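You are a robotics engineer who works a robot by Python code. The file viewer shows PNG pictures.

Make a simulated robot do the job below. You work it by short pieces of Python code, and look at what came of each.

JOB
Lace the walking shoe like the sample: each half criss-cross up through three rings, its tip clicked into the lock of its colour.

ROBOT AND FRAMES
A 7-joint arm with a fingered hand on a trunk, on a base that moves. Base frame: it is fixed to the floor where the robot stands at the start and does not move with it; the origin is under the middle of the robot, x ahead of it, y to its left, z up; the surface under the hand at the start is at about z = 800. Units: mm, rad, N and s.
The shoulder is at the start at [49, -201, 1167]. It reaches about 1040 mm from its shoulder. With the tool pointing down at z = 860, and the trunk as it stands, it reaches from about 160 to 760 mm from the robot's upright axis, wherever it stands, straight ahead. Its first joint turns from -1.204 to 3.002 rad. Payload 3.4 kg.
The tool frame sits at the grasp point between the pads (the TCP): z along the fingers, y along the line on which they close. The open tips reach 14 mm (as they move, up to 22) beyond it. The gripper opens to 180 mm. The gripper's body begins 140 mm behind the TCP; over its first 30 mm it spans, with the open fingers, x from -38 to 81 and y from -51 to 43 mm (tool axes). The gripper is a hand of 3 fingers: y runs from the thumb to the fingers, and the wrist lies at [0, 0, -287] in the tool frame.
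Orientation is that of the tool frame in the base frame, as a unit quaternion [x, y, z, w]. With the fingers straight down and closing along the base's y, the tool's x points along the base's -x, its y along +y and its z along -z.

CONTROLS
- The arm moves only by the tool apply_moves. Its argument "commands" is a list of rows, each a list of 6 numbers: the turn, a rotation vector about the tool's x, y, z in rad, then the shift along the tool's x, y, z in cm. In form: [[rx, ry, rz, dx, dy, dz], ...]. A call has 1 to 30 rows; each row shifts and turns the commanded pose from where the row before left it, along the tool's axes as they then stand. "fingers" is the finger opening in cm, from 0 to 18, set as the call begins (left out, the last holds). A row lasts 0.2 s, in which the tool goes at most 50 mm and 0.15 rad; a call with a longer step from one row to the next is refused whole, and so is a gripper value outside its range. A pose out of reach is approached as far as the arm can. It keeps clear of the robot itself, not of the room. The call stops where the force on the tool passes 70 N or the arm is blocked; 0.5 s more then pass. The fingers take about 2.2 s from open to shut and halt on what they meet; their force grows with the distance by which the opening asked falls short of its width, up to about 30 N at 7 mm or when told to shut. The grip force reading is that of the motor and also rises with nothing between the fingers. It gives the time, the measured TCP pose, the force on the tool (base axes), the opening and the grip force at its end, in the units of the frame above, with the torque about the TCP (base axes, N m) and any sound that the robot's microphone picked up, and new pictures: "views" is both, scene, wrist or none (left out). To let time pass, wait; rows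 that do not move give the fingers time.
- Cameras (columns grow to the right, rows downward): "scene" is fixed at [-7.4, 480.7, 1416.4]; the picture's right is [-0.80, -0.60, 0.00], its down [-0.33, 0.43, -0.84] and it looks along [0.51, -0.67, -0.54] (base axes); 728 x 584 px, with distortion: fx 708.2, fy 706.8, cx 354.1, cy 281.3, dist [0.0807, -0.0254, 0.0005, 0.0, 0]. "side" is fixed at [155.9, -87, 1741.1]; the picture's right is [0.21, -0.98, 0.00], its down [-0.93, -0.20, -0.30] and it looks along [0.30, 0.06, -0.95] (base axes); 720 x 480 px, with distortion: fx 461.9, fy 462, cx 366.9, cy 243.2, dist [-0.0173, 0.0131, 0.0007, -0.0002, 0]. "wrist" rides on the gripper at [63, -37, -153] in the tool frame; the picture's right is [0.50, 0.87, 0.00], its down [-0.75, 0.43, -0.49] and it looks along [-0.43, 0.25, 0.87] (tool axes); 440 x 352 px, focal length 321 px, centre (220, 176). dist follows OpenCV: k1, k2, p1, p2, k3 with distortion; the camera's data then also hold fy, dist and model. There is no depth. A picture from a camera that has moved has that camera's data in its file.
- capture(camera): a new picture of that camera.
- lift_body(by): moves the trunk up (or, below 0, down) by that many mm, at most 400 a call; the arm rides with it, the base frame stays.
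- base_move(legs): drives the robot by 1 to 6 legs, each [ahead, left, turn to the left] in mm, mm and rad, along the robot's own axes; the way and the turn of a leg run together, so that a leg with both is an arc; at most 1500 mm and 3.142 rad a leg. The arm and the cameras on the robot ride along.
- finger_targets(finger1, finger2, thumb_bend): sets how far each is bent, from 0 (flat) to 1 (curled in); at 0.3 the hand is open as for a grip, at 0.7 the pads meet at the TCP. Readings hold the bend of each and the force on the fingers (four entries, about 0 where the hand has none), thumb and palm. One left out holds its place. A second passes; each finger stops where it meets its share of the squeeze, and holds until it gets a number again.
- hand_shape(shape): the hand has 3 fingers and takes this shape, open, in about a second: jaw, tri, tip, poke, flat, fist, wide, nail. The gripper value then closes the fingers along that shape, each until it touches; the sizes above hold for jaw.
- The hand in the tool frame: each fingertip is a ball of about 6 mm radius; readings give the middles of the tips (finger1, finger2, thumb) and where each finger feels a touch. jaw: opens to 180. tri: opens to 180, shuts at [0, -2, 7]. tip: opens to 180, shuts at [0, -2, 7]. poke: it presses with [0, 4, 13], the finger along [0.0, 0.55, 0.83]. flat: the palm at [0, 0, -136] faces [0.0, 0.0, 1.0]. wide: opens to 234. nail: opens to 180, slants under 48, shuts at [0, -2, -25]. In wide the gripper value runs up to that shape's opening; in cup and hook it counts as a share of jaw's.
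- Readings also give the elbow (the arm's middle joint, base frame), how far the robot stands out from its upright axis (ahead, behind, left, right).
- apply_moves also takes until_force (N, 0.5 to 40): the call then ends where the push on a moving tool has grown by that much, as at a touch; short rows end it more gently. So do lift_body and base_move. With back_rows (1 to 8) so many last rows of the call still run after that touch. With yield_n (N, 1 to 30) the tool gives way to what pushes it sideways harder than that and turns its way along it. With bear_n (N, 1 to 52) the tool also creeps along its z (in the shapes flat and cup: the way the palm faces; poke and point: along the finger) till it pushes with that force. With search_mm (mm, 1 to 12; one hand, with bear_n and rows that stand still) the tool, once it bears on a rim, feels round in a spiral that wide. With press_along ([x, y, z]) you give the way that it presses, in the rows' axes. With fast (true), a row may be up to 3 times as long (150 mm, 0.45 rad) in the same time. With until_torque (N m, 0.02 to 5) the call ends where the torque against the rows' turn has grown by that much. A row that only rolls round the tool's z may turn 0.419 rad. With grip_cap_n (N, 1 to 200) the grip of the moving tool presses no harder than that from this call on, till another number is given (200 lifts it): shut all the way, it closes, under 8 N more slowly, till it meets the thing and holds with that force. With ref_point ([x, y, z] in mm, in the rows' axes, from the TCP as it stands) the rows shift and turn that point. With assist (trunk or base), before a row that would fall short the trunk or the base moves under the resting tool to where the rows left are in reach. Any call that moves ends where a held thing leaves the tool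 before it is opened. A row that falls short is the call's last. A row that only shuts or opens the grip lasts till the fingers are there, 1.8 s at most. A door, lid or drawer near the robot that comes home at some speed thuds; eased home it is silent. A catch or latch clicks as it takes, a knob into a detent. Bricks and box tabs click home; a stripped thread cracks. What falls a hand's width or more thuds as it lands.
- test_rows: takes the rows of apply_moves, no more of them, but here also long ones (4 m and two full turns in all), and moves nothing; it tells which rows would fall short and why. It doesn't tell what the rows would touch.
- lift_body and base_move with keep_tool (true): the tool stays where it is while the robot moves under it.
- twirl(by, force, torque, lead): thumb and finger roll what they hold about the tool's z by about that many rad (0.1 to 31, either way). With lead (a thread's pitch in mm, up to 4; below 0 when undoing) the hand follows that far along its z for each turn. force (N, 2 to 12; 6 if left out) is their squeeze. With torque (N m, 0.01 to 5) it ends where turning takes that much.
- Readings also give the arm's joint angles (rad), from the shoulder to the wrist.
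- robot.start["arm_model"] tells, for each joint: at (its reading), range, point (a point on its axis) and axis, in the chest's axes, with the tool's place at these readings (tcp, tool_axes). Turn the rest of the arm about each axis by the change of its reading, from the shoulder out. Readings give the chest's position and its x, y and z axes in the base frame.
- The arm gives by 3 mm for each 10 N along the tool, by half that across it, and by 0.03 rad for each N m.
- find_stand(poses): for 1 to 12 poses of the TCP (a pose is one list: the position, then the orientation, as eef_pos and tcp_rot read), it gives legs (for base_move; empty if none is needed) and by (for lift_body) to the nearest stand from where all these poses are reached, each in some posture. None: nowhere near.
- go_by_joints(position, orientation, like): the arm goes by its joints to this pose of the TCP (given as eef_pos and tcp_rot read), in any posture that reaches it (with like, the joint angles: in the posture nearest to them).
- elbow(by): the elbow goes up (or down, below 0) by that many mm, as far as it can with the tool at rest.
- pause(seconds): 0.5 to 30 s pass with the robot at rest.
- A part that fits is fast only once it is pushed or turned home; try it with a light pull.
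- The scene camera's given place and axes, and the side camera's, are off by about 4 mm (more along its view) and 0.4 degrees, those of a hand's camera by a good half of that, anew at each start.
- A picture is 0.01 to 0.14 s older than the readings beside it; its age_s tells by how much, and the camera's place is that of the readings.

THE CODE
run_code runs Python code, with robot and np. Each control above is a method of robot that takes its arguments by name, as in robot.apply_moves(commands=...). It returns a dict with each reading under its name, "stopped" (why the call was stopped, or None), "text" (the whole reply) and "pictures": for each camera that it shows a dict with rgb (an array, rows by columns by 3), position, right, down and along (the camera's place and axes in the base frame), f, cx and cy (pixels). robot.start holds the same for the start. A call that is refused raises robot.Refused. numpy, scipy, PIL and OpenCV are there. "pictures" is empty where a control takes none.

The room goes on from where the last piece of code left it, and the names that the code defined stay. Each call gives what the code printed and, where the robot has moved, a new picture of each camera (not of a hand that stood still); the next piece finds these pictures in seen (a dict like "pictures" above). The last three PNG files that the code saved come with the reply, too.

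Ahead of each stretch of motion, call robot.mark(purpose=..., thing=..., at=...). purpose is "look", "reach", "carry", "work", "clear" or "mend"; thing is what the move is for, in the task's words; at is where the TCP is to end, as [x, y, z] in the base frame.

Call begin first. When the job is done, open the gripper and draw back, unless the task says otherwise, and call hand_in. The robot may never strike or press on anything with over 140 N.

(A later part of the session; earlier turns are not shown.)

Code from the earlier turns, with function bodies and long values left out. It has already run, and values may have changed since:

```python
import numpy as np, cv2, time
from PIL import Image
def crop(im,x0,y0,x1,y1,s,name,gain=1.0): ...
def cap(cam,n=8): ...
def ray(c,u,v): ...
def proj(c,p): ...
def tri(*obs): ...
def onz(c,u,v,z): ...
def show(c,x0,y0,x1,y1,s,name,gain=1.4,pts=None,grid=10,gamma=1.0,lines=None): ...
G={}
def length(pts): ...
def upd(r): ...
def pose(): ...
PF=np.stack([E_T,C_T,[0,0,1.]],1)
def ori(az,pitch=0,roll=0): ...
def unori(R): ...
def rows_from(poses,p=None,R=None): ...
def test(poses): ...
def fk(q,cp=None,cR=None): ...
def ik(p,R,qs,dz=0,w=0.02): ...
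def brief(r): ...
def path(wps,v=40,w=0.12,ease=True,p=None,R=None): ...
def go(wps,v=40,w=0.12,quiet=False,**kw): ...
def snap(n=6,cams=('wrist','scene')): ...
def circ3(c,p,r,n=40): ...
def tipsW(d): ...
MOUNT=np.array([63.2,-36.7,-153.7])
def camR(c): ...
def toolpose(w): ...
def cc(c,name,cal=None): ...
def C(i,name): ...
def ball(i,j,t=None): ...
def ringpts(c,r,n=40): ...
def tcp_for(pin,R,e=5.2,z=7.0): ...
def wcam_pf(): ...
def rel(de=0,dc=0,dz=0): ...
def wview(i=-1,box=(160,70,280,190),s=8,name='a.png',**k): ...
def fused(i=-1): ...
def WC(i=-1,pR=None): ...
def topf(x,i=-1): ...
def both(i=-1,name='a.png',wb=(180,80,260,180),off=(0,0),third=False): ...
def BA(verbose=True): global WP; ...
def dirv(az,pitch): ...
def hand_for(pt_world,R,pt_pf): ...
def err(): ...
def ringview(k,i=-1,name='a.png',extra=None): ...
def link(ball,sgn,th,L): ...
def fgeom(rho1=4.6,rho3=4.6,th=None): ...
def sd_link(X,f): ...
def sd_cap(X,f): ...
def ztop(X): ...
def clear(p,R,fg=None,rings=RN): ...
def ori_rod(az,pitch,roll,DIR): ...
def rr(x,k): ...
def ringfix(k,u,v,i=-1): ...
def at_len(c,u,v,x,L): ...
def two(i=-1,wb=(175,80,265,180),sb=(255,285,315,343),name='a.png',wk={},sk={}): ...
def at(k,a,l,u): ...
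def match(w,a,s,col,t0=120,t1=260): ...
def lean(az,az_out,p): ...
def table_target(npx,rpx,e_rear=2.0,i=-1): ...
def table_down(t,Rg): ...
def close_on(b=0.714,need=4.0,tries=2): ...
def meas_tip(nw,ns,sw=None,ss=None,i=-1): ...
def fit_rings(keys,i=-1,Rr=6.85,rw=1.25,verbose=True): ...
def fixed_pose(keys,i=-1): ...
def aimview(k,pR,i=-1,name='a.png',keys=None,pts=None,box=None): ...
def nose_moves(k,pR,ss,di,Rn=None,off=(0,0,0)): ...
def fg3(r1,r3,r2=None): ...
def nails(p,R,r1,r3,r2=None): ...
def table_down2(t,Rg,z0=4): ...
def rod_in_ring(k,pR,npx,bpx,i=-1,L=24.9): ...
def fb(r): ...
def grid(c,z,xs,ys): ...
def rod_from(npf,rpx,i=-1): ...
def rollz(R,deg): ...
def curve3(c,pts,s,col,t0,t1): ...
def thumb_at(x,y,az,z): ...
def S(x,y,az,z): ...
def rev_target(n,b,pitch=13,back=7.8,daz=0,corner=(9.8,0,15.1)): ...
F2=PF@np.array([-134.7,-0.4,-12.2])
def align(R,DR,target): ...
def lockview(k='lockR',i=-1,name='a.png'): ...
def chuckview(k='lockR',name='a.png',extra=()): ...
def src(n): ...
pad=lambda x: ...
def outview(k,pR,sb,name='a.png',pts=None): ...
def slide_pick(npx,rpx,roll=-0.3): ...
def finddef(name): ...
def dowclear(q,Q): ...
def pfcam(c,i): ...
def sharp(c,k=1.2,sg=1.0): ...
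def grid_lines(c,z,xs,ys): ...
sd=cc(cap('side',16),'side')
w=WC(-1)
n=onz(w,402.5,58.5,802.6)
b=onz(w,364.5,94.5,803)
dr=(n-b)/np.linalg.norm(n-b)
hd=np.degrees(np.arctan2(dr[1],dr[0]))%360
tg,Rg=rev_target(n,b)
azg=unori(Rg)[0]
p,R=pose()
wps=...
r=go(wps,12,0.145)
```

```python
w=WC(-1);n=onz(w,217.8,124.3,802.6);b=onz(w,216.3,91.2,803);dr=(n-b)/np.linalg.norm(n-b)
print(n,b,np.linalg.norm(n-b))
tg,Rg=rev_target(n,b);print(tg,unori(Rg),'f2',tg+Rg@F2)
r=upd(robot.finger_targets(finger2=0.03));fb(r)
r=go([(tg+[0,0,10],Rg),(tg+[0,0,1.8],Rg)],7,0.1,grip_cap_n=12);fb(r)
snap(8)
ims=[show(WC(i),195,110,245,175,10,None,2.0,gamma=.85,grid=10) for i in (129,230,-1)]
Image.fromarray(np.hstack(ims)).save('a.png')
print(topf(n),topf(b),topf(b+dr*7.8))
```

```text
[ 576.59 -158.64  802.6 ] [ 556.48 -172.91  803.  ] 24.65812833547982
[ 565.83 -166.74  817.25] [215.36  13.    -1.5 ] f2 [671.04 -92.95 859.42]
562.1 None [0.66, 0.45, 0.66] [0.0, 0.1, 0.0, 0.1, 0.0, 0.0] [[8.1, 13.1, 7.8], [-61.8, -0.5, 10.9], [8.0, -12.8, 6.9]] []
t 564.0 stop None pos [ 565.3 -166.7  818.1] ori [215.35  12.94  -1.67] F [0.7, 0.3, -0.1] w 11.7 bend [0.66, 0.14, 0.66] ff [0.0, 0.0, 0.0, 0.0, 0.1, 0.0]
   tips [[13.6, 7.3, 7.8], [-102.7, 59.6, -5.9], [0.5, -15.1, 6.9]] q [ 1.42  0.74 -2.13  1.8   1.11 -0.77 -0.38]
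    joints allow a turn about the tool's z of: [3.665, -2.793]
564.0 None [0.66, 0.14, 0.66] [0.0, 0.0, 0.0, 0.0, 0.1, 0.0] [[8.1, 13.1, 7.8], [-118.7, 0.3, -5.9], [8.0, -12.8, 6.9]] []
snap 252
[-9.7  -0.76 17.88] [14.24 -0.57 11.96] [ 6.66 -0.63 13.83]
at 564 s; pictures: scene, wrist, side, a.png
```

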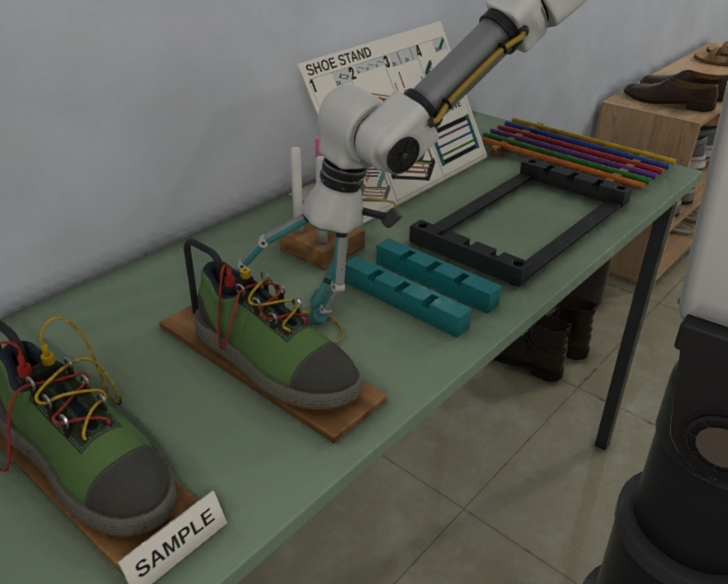

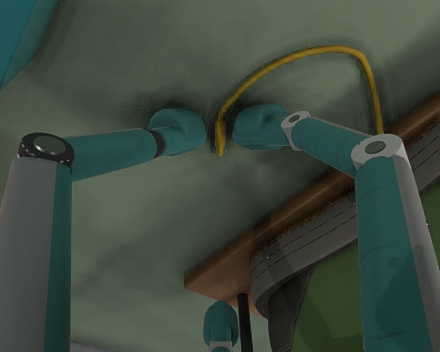

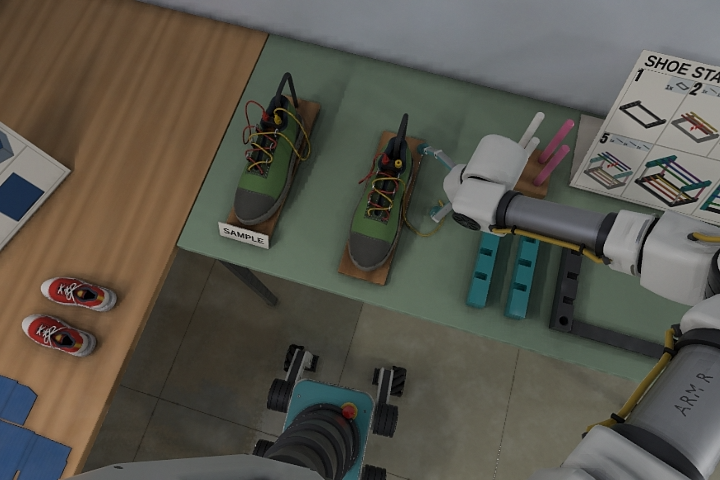

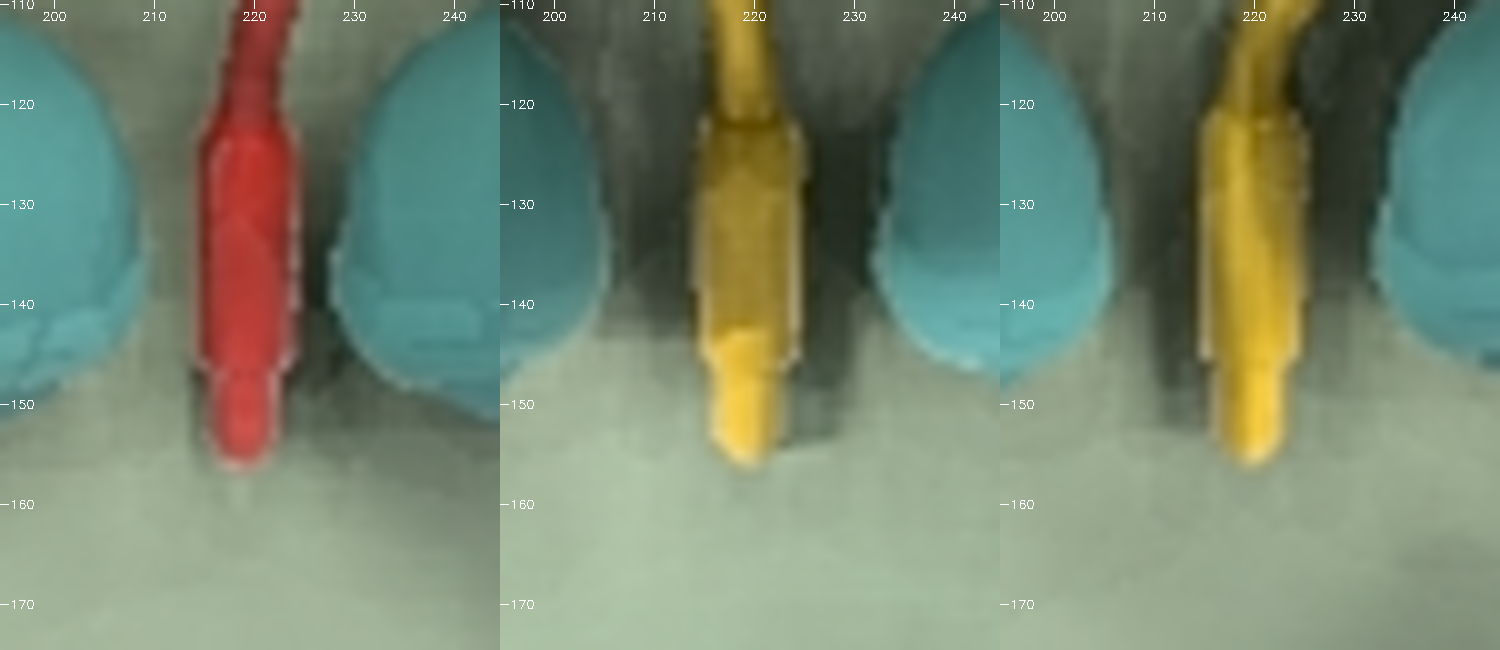

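```python
r=upd(robot.finger_targets(finger1=0.687,thumb_bend=0.687,finger2=0.03));fb(r)
p,R=pose();t=p+R@PF@np.array([0.0,0.6,0])
r=upd(robot.apply_moves(commands=rows_from([(t+[0,0,z],R) for z in (-1,-1.8,-2.4,-2.9,-3.4,-3.9,-4.4)]),until_force=1.5));brief(r);fb(r)
snap(6)
ims=[show(WC(i),195,110,245,175,10,None,2.0,gamma=.85,grid=10) for i in (130,231,-1)]
Image.fromarray(np.hstack(ims)).save('a.png')
```

```text
565.1 None [0.68, 0.04, 0.68] [0.0, 0.0, 0.0, 0.1, 0.0, 0.0] [[5.4, 9.6, 7.6], [-133.1, -0.9, -10.9], [5.2, -9.1, 6.4]] []
t 566.7 stop stopped in row 5: the force on the tool changed by as much as was asked; the commanded pose now lies on the row's line, as far along as the tool got pos [ 565.2 -166.9  817.3] ori [215.35  12.94  -1.67] F [-0.2, -0.7, 3.1] w 2.9 bend [0.69, 0.03, 0.68] ff [0.0, 0.0, 0.1, 0.1, 2.2, 0.0]
   tips [[9.0, 4.8, 6.9], [-115.9, 66.3, -12.3], [0.4, -10.5, 8.0]] q [ 1.41  0.74 -2.13  1.8   1.11 -0.76 -0.38]
    touch: [-, -, [3.9, -12.6, 14.9]] | joints allow a turn about the tool's z of: [3.665, -2.793] | stopped in row 5: the force on the tool changed by as much as was asked; the commanded pose now lies on the row's line, as far along as the tool got
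566.7 stopped in row 5: the force on the tool changed by as much as was asked; the commanded pose now lies on the row's line, as far along as the tool got [0.69, 0.03, 0.68] [0.0, 0.0, 0.1, 0.1, 2.2, 0.0] [[5.4, 8.7, 6.9], [-133.5, -0.5, -12.3], [5.6, -8.9, 8.0]] [None, None, [9.7, -9.0, 14.9]]
snap 253
at 567 s; pictures: scene, wrist, side, a.png
```

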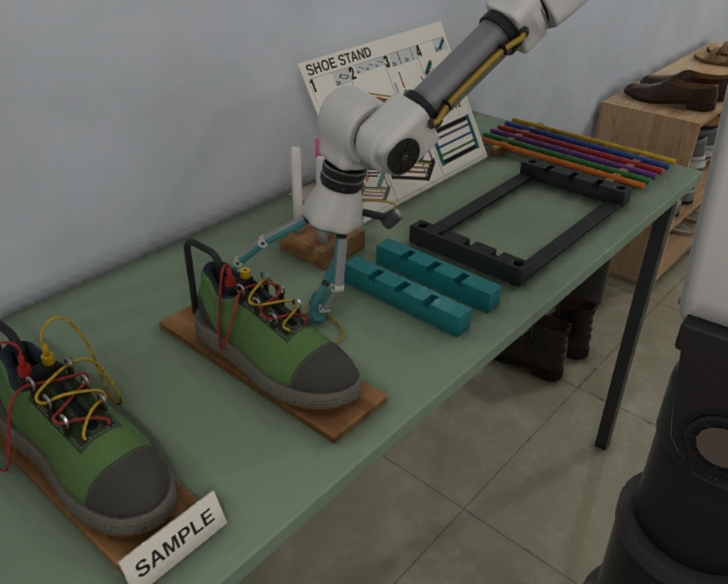

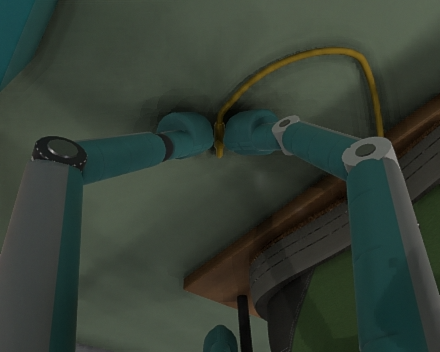

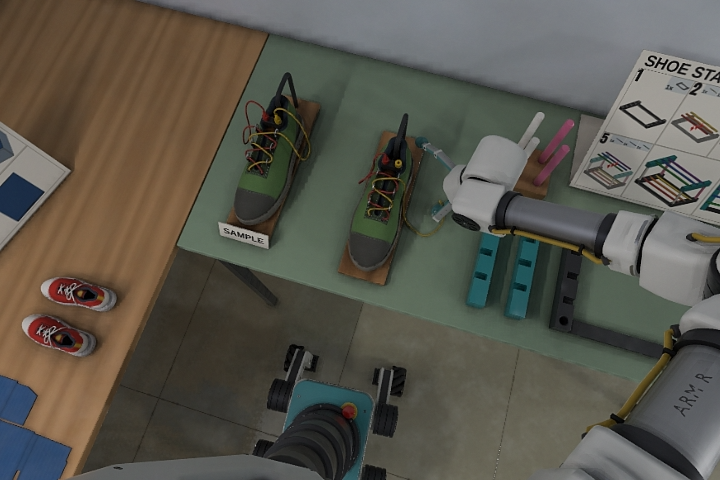

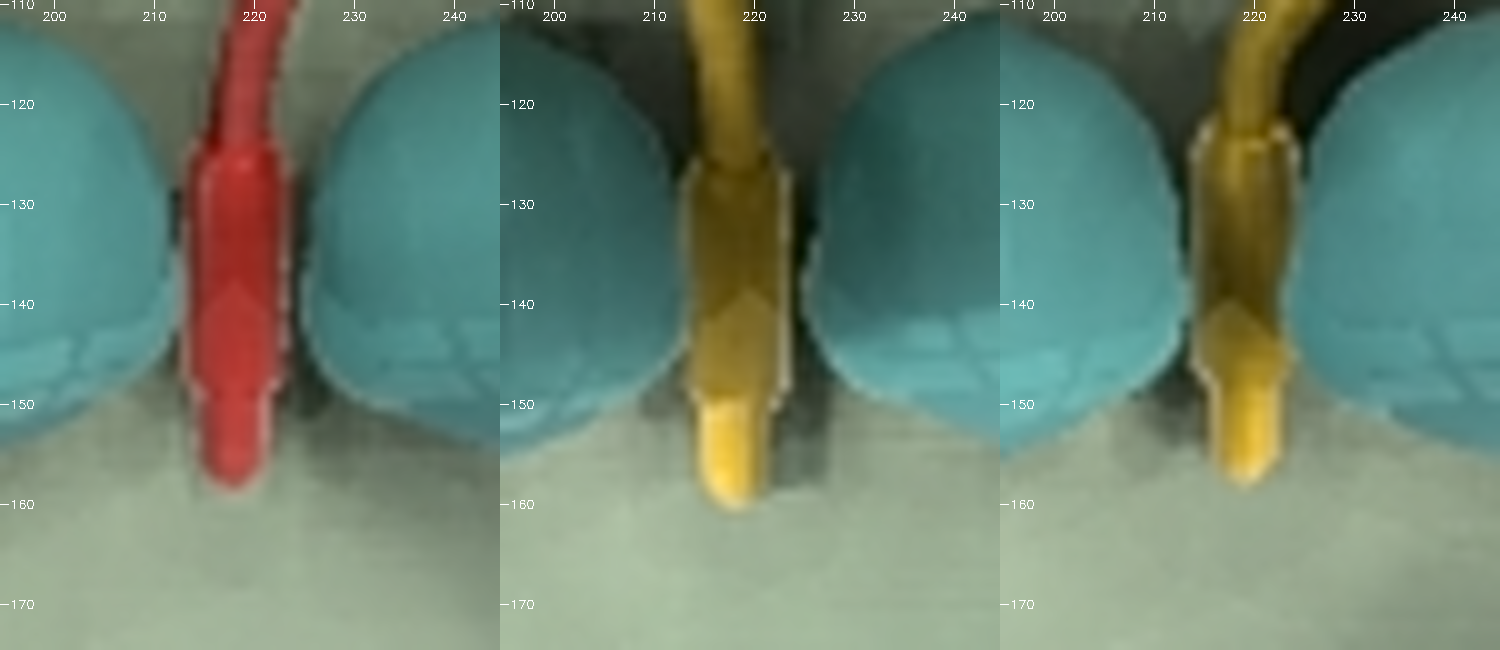

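```python
p,R=pose();eh=np.array([np.cos(np.radians(215.4)),np.sin(np.radians(215.4)),0])
t=p+[0,0,0.6]+0.8*eh+R@PF@np.array([0,0.4,0])
r=upd(robot.apply_moves(commands=rows_from([(t,R)]*2)));fb(r);print(r['force'])
r=upd(robot.finger_targets(finger1=0.715,thumb_bend=0.715));fb(r)
snap(6)
ims=[show(WC(i),195,110,245,175,10,None,2.0,gamma=.85,grid=10) for i in (131,232,-1)]
Image.fromarray(np.hstack(ims)).save('a.png')
```

```text
567.7 None [0.68, 0.03, 0.68] [0.0, 0.1, 0.0, 0.1, 0.5, 0.0] [[5.0, 10.4, 8.2], [-133.5, -0.5, -12.3], [5.1, -10.3, 7.3]] [None, None, [10.0, -8.3, 14.4]]
[0.1, -0.9, 0.0]
568.8 None [0.7, 0.03, 0.7] [4.9, 0.0, 0.0, 0.0, 5.4, 0.1] [[1.2, 4.7, 5.6], [-133.5, -0.5, -12.3], [2.4, -3.4, 6.2]] [[4.3, 2.8, 12.4], None, [4.8, -2.0, 12.8]]
snap 254
at 569 s; pictures: scene, wrist, side, a.png
```

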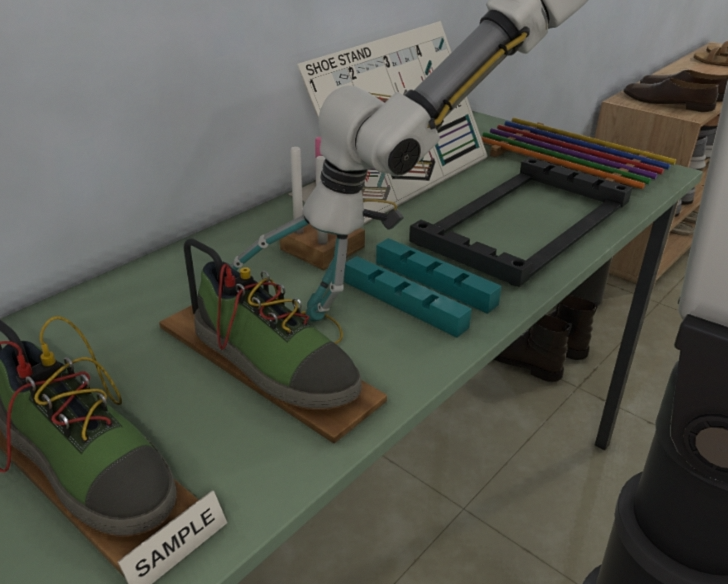

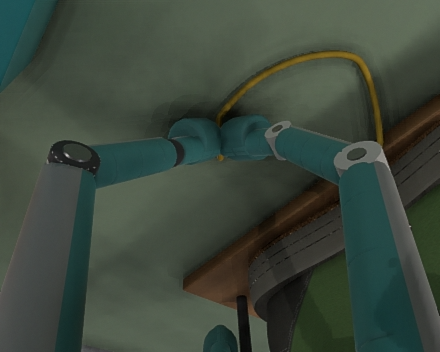

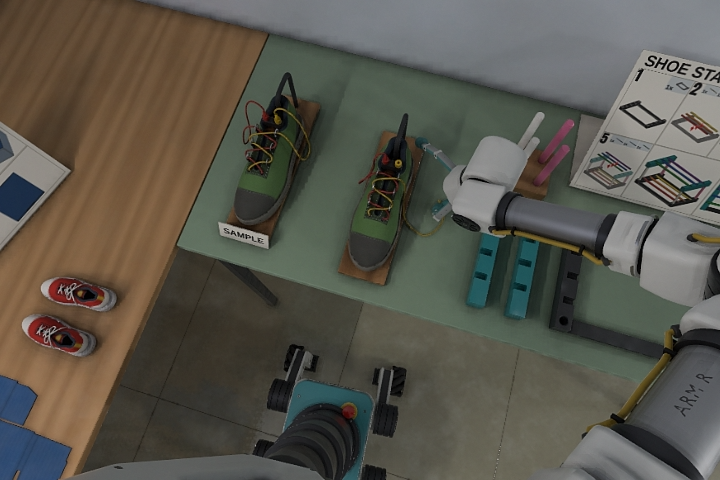

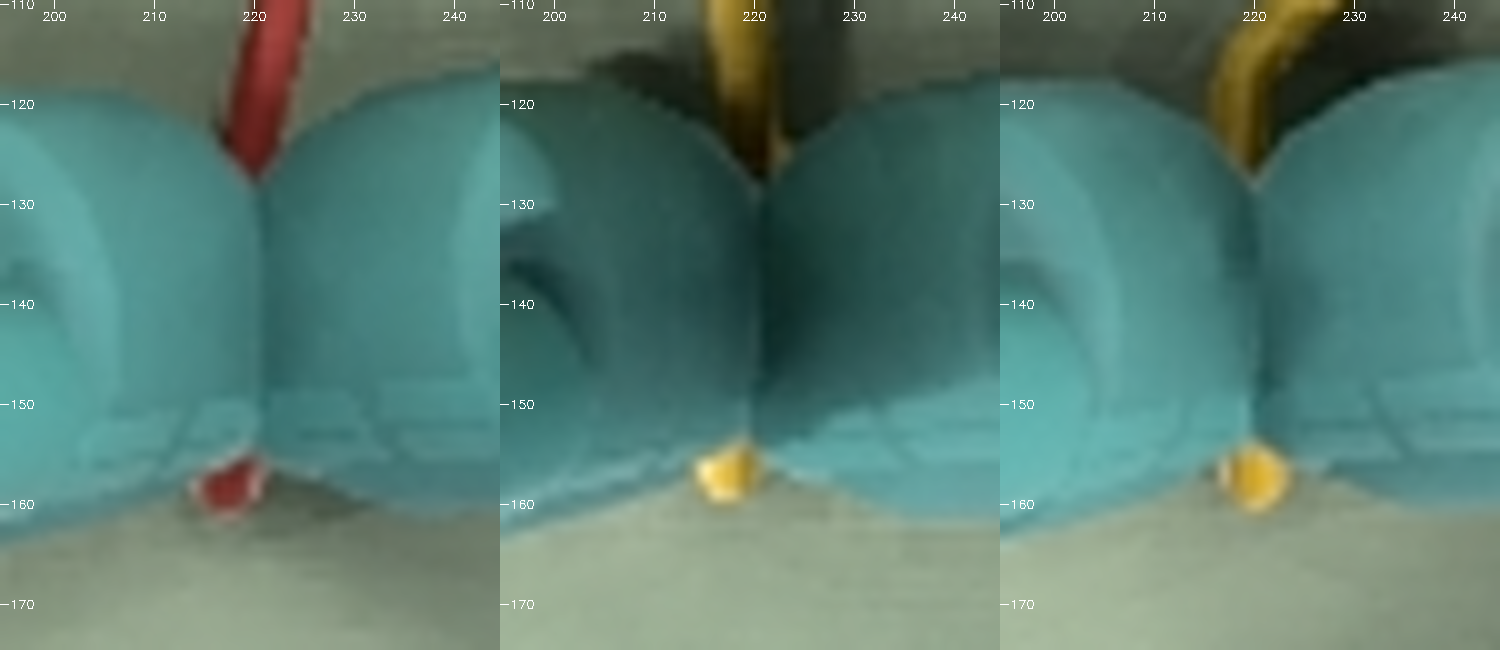

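```python
p,R=pose();NR=np.array([-12.0,0.3,18.5])
wps=[(p+[0,0,6],R),(np.array([561,-170,862.]),ori(211,13,-1)),(np.array([552,-178,940.]),ori(190,12)),(np.array([546,-185,1000.]),ori(160,10)),(np.array([548,-188,1025.]),ori(125,4)),(np.array([557,-180,1030.]),ori(96,-14)),(np.array([567,-132,1006.]),ori(85,-48)),hand_for(G['lockY']+[-7,-8,33],ori(82,-65,0),NR)]
pp=path(wps,22,0.14);print(len(pp))
print(min(np.linalg.norm((q+Q@F2)-np.array([641,-283,min(992,(q+Q@F2)[2])])) for q,Q in pp),min(dowclear(q,Q) for q,Q in pp))
test(wps)
robot.mark(purpose='carry',thing='yellow tip to the yellow lock',at=[581,-72,945])
r=go(wps,22,0.14);fb(r)
snap(24)
p,R=fused();s=C(-1,'scene');w=WC(-1);x=p+R@PF@NR;u,v=proj(s,x).astype(int)
a=show(w,180,110,260,200,8,None,2.2,gamma=.8,grid=5,pts=proj(w,np.array([G['lockY'],x])))
b_=show(s,u-20,v-28,u+20,v+32,12,None,1.7,gamma=.9,grid=5,pts=proj(s,np.array([G['lockY'],x])))
Image.fromarray(np.hstack([a,b_])).save('a.png')
```

```text
27
51.07588969677061 55
every row is in reach
fingertips at the last pose, as now bent (base frame): [[579.0, -73.0, 973.0], [564.0, -146.0, 858.0], [571.0, -71.0, 973.0]]
t 574.8 stop None pos [573.4 -79.5 974. ] ori [ 82.   -65.15  -0.13] F [-0.6, 0.0, -1.1] w 0.0 bend [0.7, 0.03, 0.71] ff [5.0, 0.1, 0.0, 0.0, 6.1, 0.0]
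   tips [[3.4, 3.5, 5.6], [-115.9, 66.3, -12.3], [0.4, -4.1, 6.2]] q [ 1.07  0.95 -1.4   1.62  2.43 -0.73  0.67]
    touch: [[4.9, -0.9, 11.9], -, [3.0, -4.1, 11.7]] | joints allow a turn about the tool's z of: [2.618, -3.84]
574.8 None [0.7, 0.03, 0.71] [5.0, 0.1, 0.0, 0.0, 6.1, 0.0] [[1.2, 4.7, 5.6], [-133.5, -0.5, -12.3], [2.4, -3.4, 6.2]] [[4.7, 1.7, 11.9], None, [4.6, -2.1, 11.7]]
snap 255
at 575 s; pictures: scene, wrist, side, a.png
```

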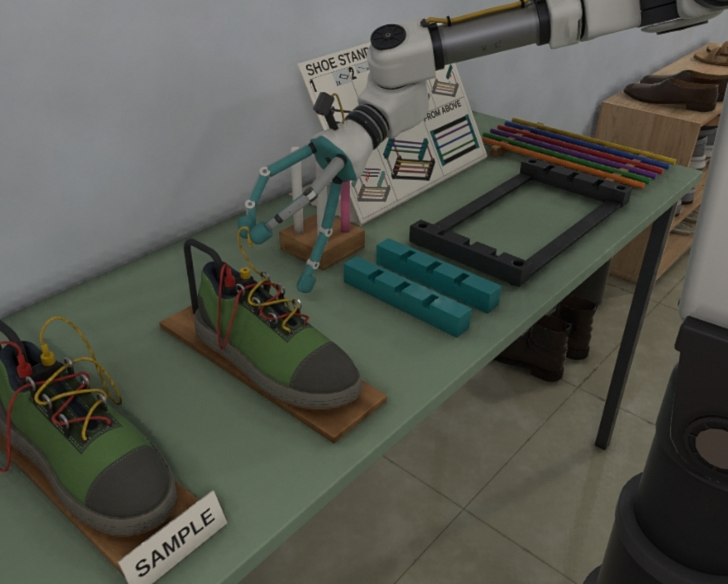

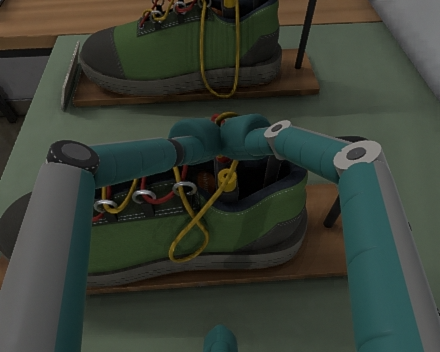

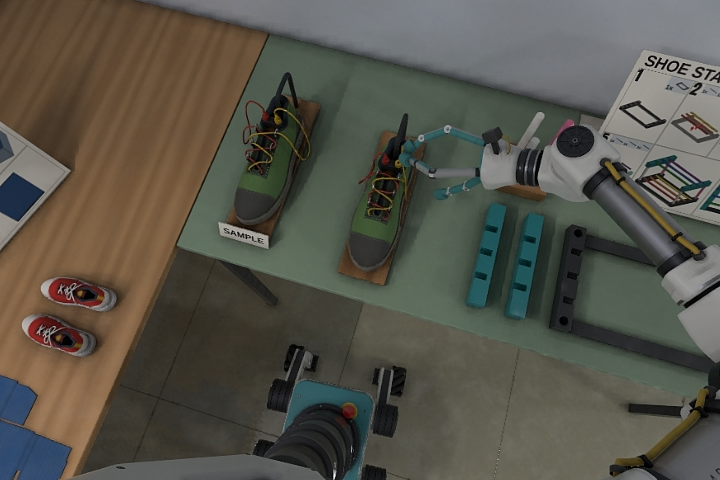

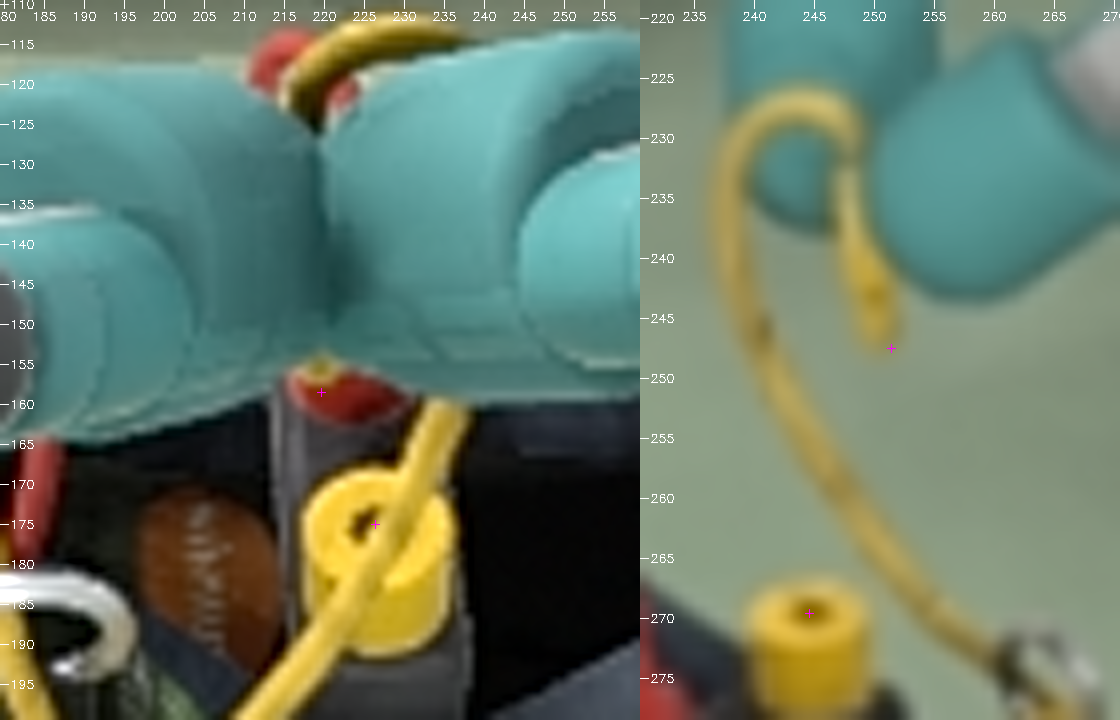

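```python
x,e=tri((w,219.4,157.0),(s,250.4,247.9));print('nose',topf(x),e,x-G['lockY'])
wl=np.array([[236,160],[231.5,170],[227.5,179],[223,188],[216,194],[210,200],[195,217],[182,232]],float)
wl=np.vstack([np.linspace(a_,b_,20) for a_,b_ in zip(wl,wl[1:])])
for sp in ((237.6,236),(240.3,246),(243.5,253),(247.5,259.3),(251.5,264.6),(255,269),(260,273.3)):
    res=[tri((w,*q_),(s,*sp)) for q_ in wl];k=int(np.argmin([max(e_) for _,e_ in res]));print(sp,wl[k].round(1),(res[k][0]-G['lockY']).round(1),res[k][1])
show(w,130,150,270,280,7,'a.png',2.2,gamma=.8,grid=10);
sd=cc(cap('side',16),'side');show(sd,375,135,435,215,11,'b.png',1.8,gamma=.85,grid=10);
```

```text
nose [-11.44   0.31  19.91] [0.2, 0.2] [-6.   -8.28 31.37]
(237.6, 236) [236. 160.] [  9.  -10.9  38.3] [8.2, 8.2]
(240.3, 246) [236. 160.] [ 7.  -6.9 28.3] [3.6, 3.6]
(243.5, 253) [235.5 161.1] [ 4.7 -5.2 21.4] [0.0, 0.0]
(247.5, 259.3) [230.  173.3] [ 0.9 -7.6 12. ] [0.1, 0.1]
(251.5, 264.6) [224.9 184.2] [ -2.8 -10.3   4. ] [0.1, 0.1]
(255, 269) [218.6 191.8] [ -7.3 -11.8  -2. ] [0.0, 0.0]
(260, 273.3) [210. 200.] [-13.6 -14.1  -7.4] [0.0, 0.0]
at 575 s; pictures: a.png, b.png
```

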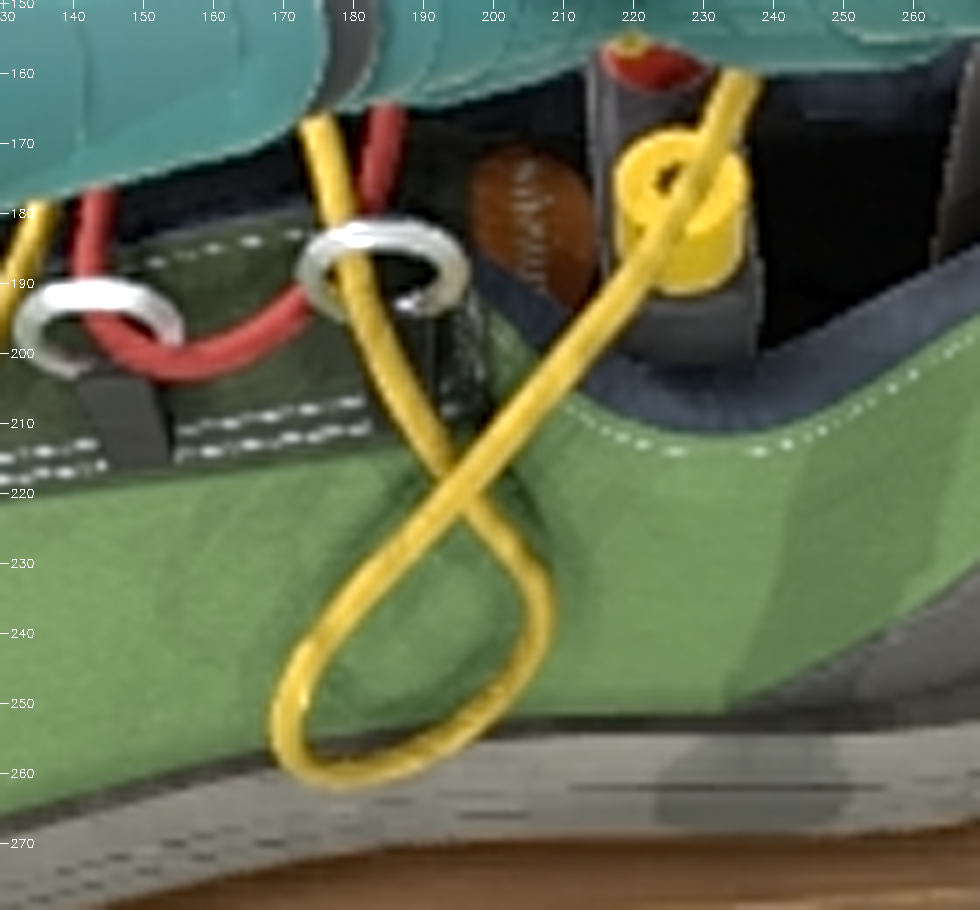

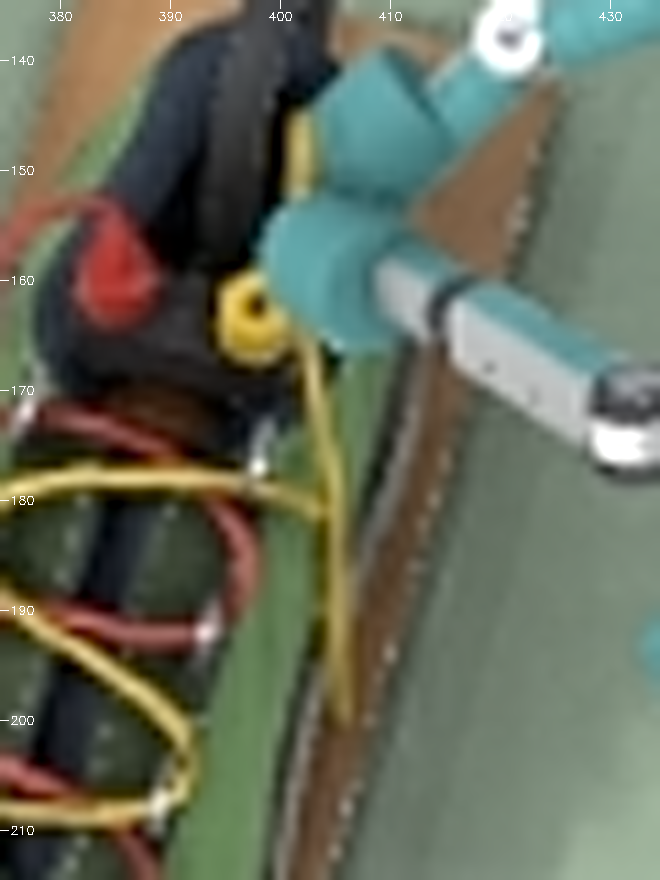

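```python
NR=topf(x);DR=np.array([-0.92,0.02,0.39]);DR/=np.linalg.norm(DR)
h,e=tri((w,225.7,175.0),(s,244.6,269.5));print('hole',h-G['lockY'],e,'err',err())
Rl=align(pose()[1],DR,[0,0,-1]);print(unori(Rl))
H=G['lockY']+(h-G['lockY'])*0.7-err()
wps=[hand_for(H+[0.5,-9,21],Rl,NR),hand_for(H+[1,-7,8.5],Rl,NR),hand_for(H+[0,0,5],Rl,NR)]
fin=hand_for(G['lockY']+[0,0,-4],Rl,NR);print('f2',fin[0]+Rl@F2,dowclear(*fin),clear(*fin,fg=fg3(4.6,4.4),rings=['R3','tipR','lockY']))
r=go(wps,6,0.06);fb(r)
snap(24);lockview('lockY')
```

```text
hole [-0.4   0.04  0.3 ] [0.2, 0.2] err [ 0.98  0.37 -0.14]
[ 79.19 -67.     2.94]
f2 [ 568.95 -134.28  818.83] 32 {'R3': (14.2, 7.5), 'tipR': (23.6, 17.0), 'lockY': (7.6, 5.5), 'top': (26.5, 20.6)}
t 577.2 stop None pos [579.8 -71.2 946.3] ori [ 79.76 -66.99   2.77] F [0.3, 0.0, 0.4] w 0.0 bend [0.7, 0.03, 0.71] ff [5.0, 0.0, 0.1, 0.0, 6.3, 0.0]
   tips [[3.4, 3.5, 5.6], [-115.9, 66.3, -12.3], [0.4, -4.1, 6.2]] q [ 1.    0.88 -1.35  1.51  2.47 -0.78  0.59]
    touch: [[4.8, -0.8, 12.3], -, [3.2, -3.6, 12.1]] | joints allow a turn about the tool's z of: [2.618, -3.84]
577.2 None [0.7, 0.03, 0.71] [5.0, 0.0, 0.1, 0.0, 6.3, 0.0] [[1.2, 4.7, 5.6], [-133.5, -0.5, -12.3], [2.4, -3.4, 6.2]] [[4.6, 1.7, 12.3], None, [4.6, -1.5, 12.1]]
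snap 256
model nose rel lock [-0.32  0.6   4.83] hole px [220.46 162.56] [244.58 269.66]
at 577 s; pictures: scene, wrist, side, a.png
```

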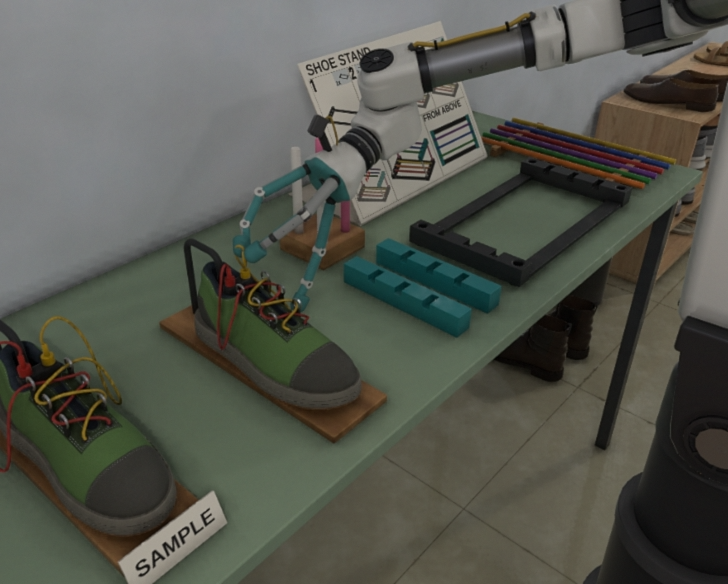

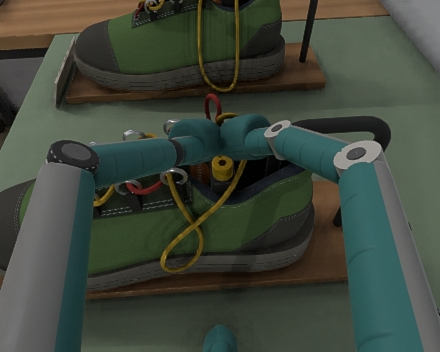

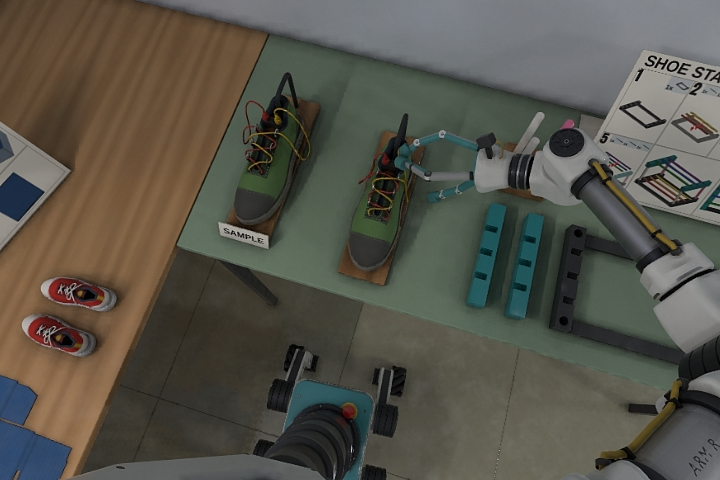

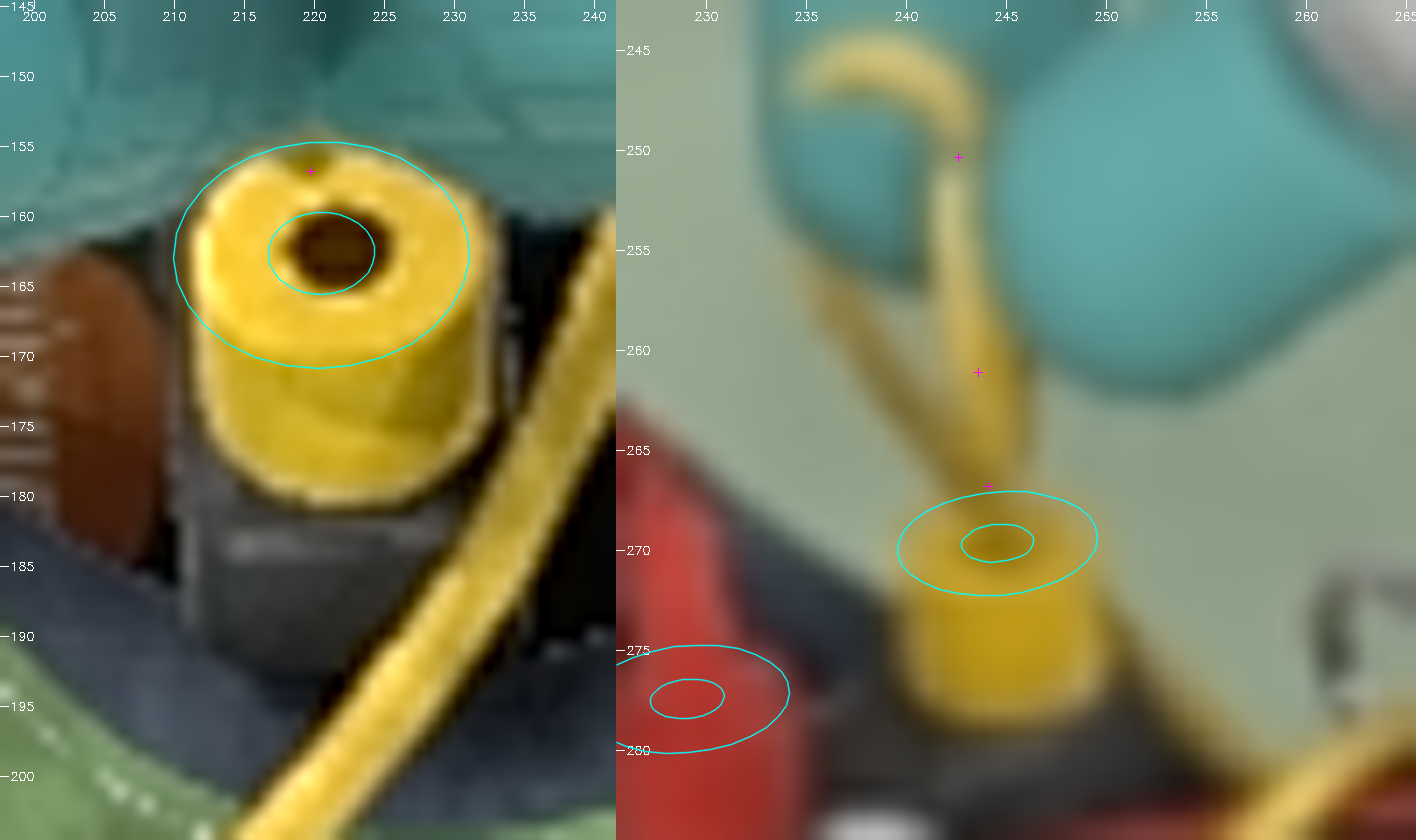

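```python
w=WC(-1);s=C(-1,'scene')
h,e=tri((w,221.8,162.4),(s,244.6,269.5));x,e2=tri((w,219.7,157.0),(s,244.5,266.8));off=x-h;print(off,e,e2)
p,R=pose();t=p-[off[0],off[1],0]
robot.mark(purpose='work',thing='yellow tip into the yellow lock',at=[float(v) for v in t+[0,0,-8]])
r=upd(robot.apply_moves(commands=rows_from([(t+[0,0,-z],R) for z in (0.6,1.8,3.0,4.0,4.8,5.6,6.4,7.2,7.8)]),until_force=2.0));brief(r);fb(r)
snap(24);lockview('lockY')
```

```text
[-1.04  0.54  4.77] [0.3, 0.3] [0.2, 0.2]
t 579.2 stop None pos [580.6 -71.  940.4] ori [ 79.76 -66.99   2.77] F [-0.1, -0.1, 1.4] w 0.0 bend [0.7, 0.03, 0.71] ff [4.9, 0.1, 0.0, 0.0, 6.4, 0.0]
   tips [[3.4, 3.5, 5.6], [-115.9, 66.3, -12.3], [0.4, -4.1, 6.2]] q [ 0.98  0.87 -1.35  1.49  2.47 -0.79  0.57]
    touch: [[4.8, -1.4, 11.9], -, [2.7, -4.1, 12.1]] | joints allow a turn about the tool's z of: [2.618, -3.84]
579.2 None [0.7, 0.03, 0.71] [4.9, 0.1, 0.0, 0.0, 6.4, 0.0] [[1.2, 4.7, 5.6], [-133.5, -0.5, -12.3], [2.4, -3.4, 6.2]] [[4.9, 1.2, 11.9], None, [4.4, -2.2, 12.1]]
snap 257
model nose rel lock [ 0.02  1.23 -1.24] hole px [219.85 156.92] [244.58 269.66]
at 579 s; pictures: scene, wrist, side, a.png
```

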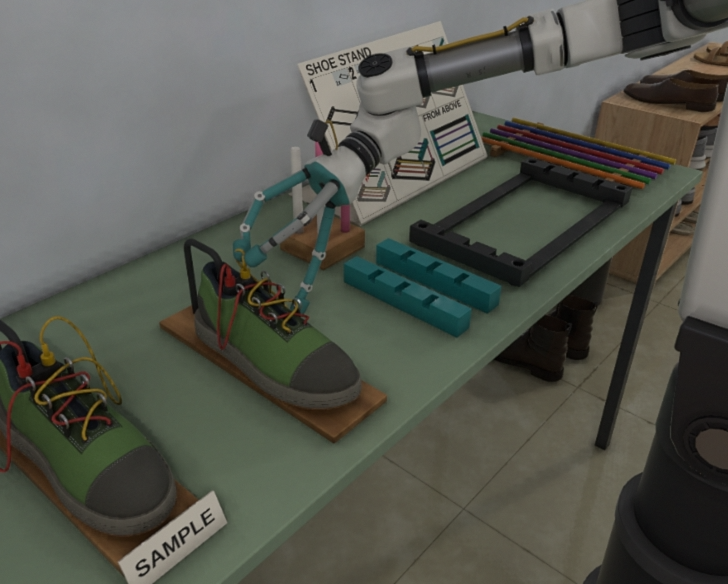

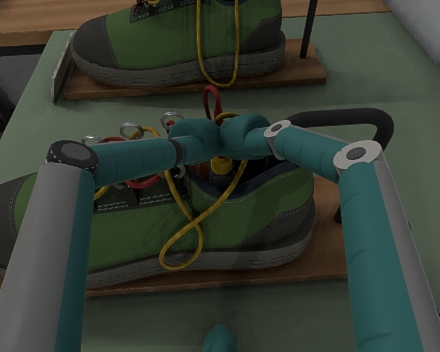

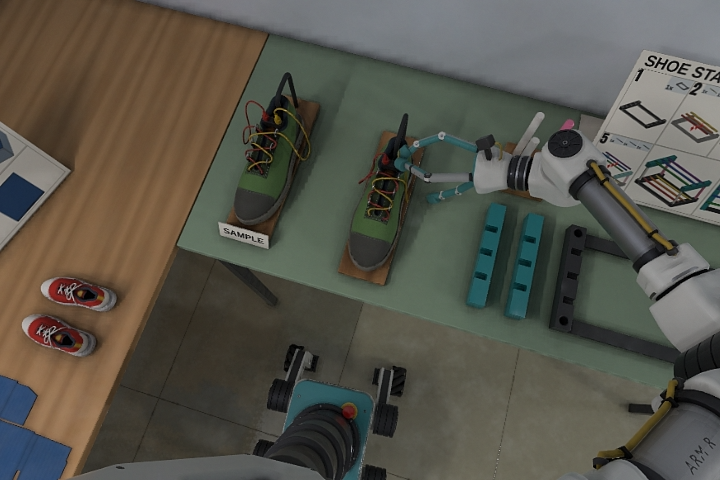

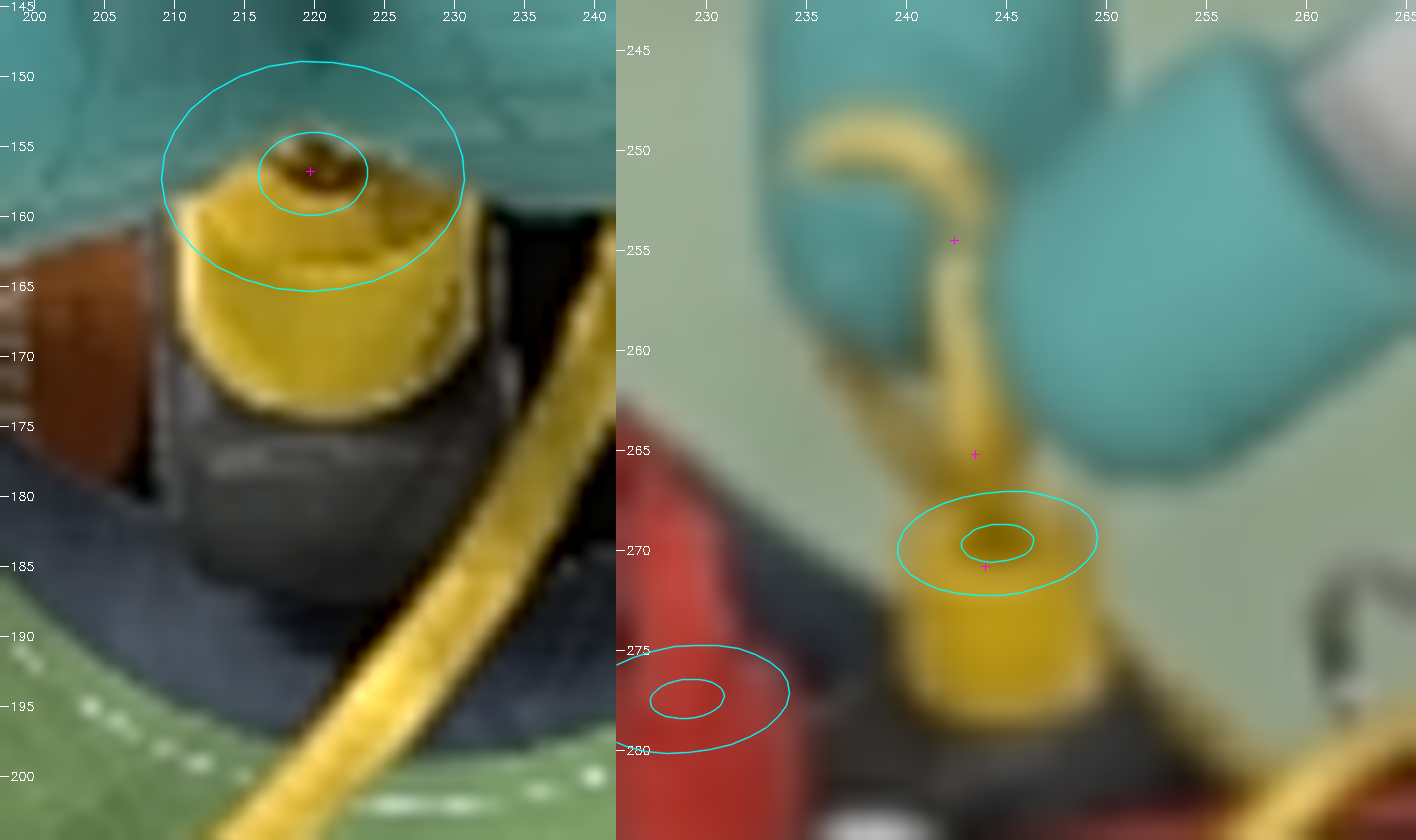

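```python
p,R=pose()
r=upd(robot.apply_moves(commands=rows_from([(p+[0.3,-0.8,-0.3],R),(p+[0.3,-0.8,-0.7],R),(p+[0.3,-0.8,-0.7],R)])));fb(r);print(r['force'],r.get('mean force'))
robot.mark(purpose='reach',thing='yellow tip in the yellow lock, three-finger grip from above',at=[582,-58,956])
r=upd(robot.finger_targets(finger1=0.665,thumb_bend=0.665));fb(r);print(r['force'])
snap(24)
w=WC(-1);s=C(-1,'scene')
a=show(w,185,100,265,185,9,None,2.4,gamma=.8,grid=5,pts=proj(w,np.array([G['lockY']])))
b_=show(sharp(s),226,238,266,283,17,None,1.7,grid=5,pts=proj(s,np.array([G['lockY']])))
Image.fromarray(np.hstack([a,b_])).save('a.png')
```

```text
579.8 None [0.7, 0.03, 0.71] [4.7, 0.0, 0.1, 0.0, 6.3, 0.0] [[3.6, 4.3, 6.9], [-133.5, -0.5, -12.3], [2.4, -3.4, 6.2]] [[4.7, 1.8, 11.3], None, [3.6, -2.1, 12.0]]
[-0.7, 0.9, 1.1] None
581.0 None [0.66, 0.03, 0.65] [0.0, 0.1, 0.1, 0.1, 0.0, 0.0] [[8.3, 14.4, 7.5], [-133.5, -0.5, -12.3], [8.3, -14.2, 7.2]] []
[0.9, -0.5, -0.3]
snap 258
at 581 s; pictures: scene, wrist, side, a.png
```

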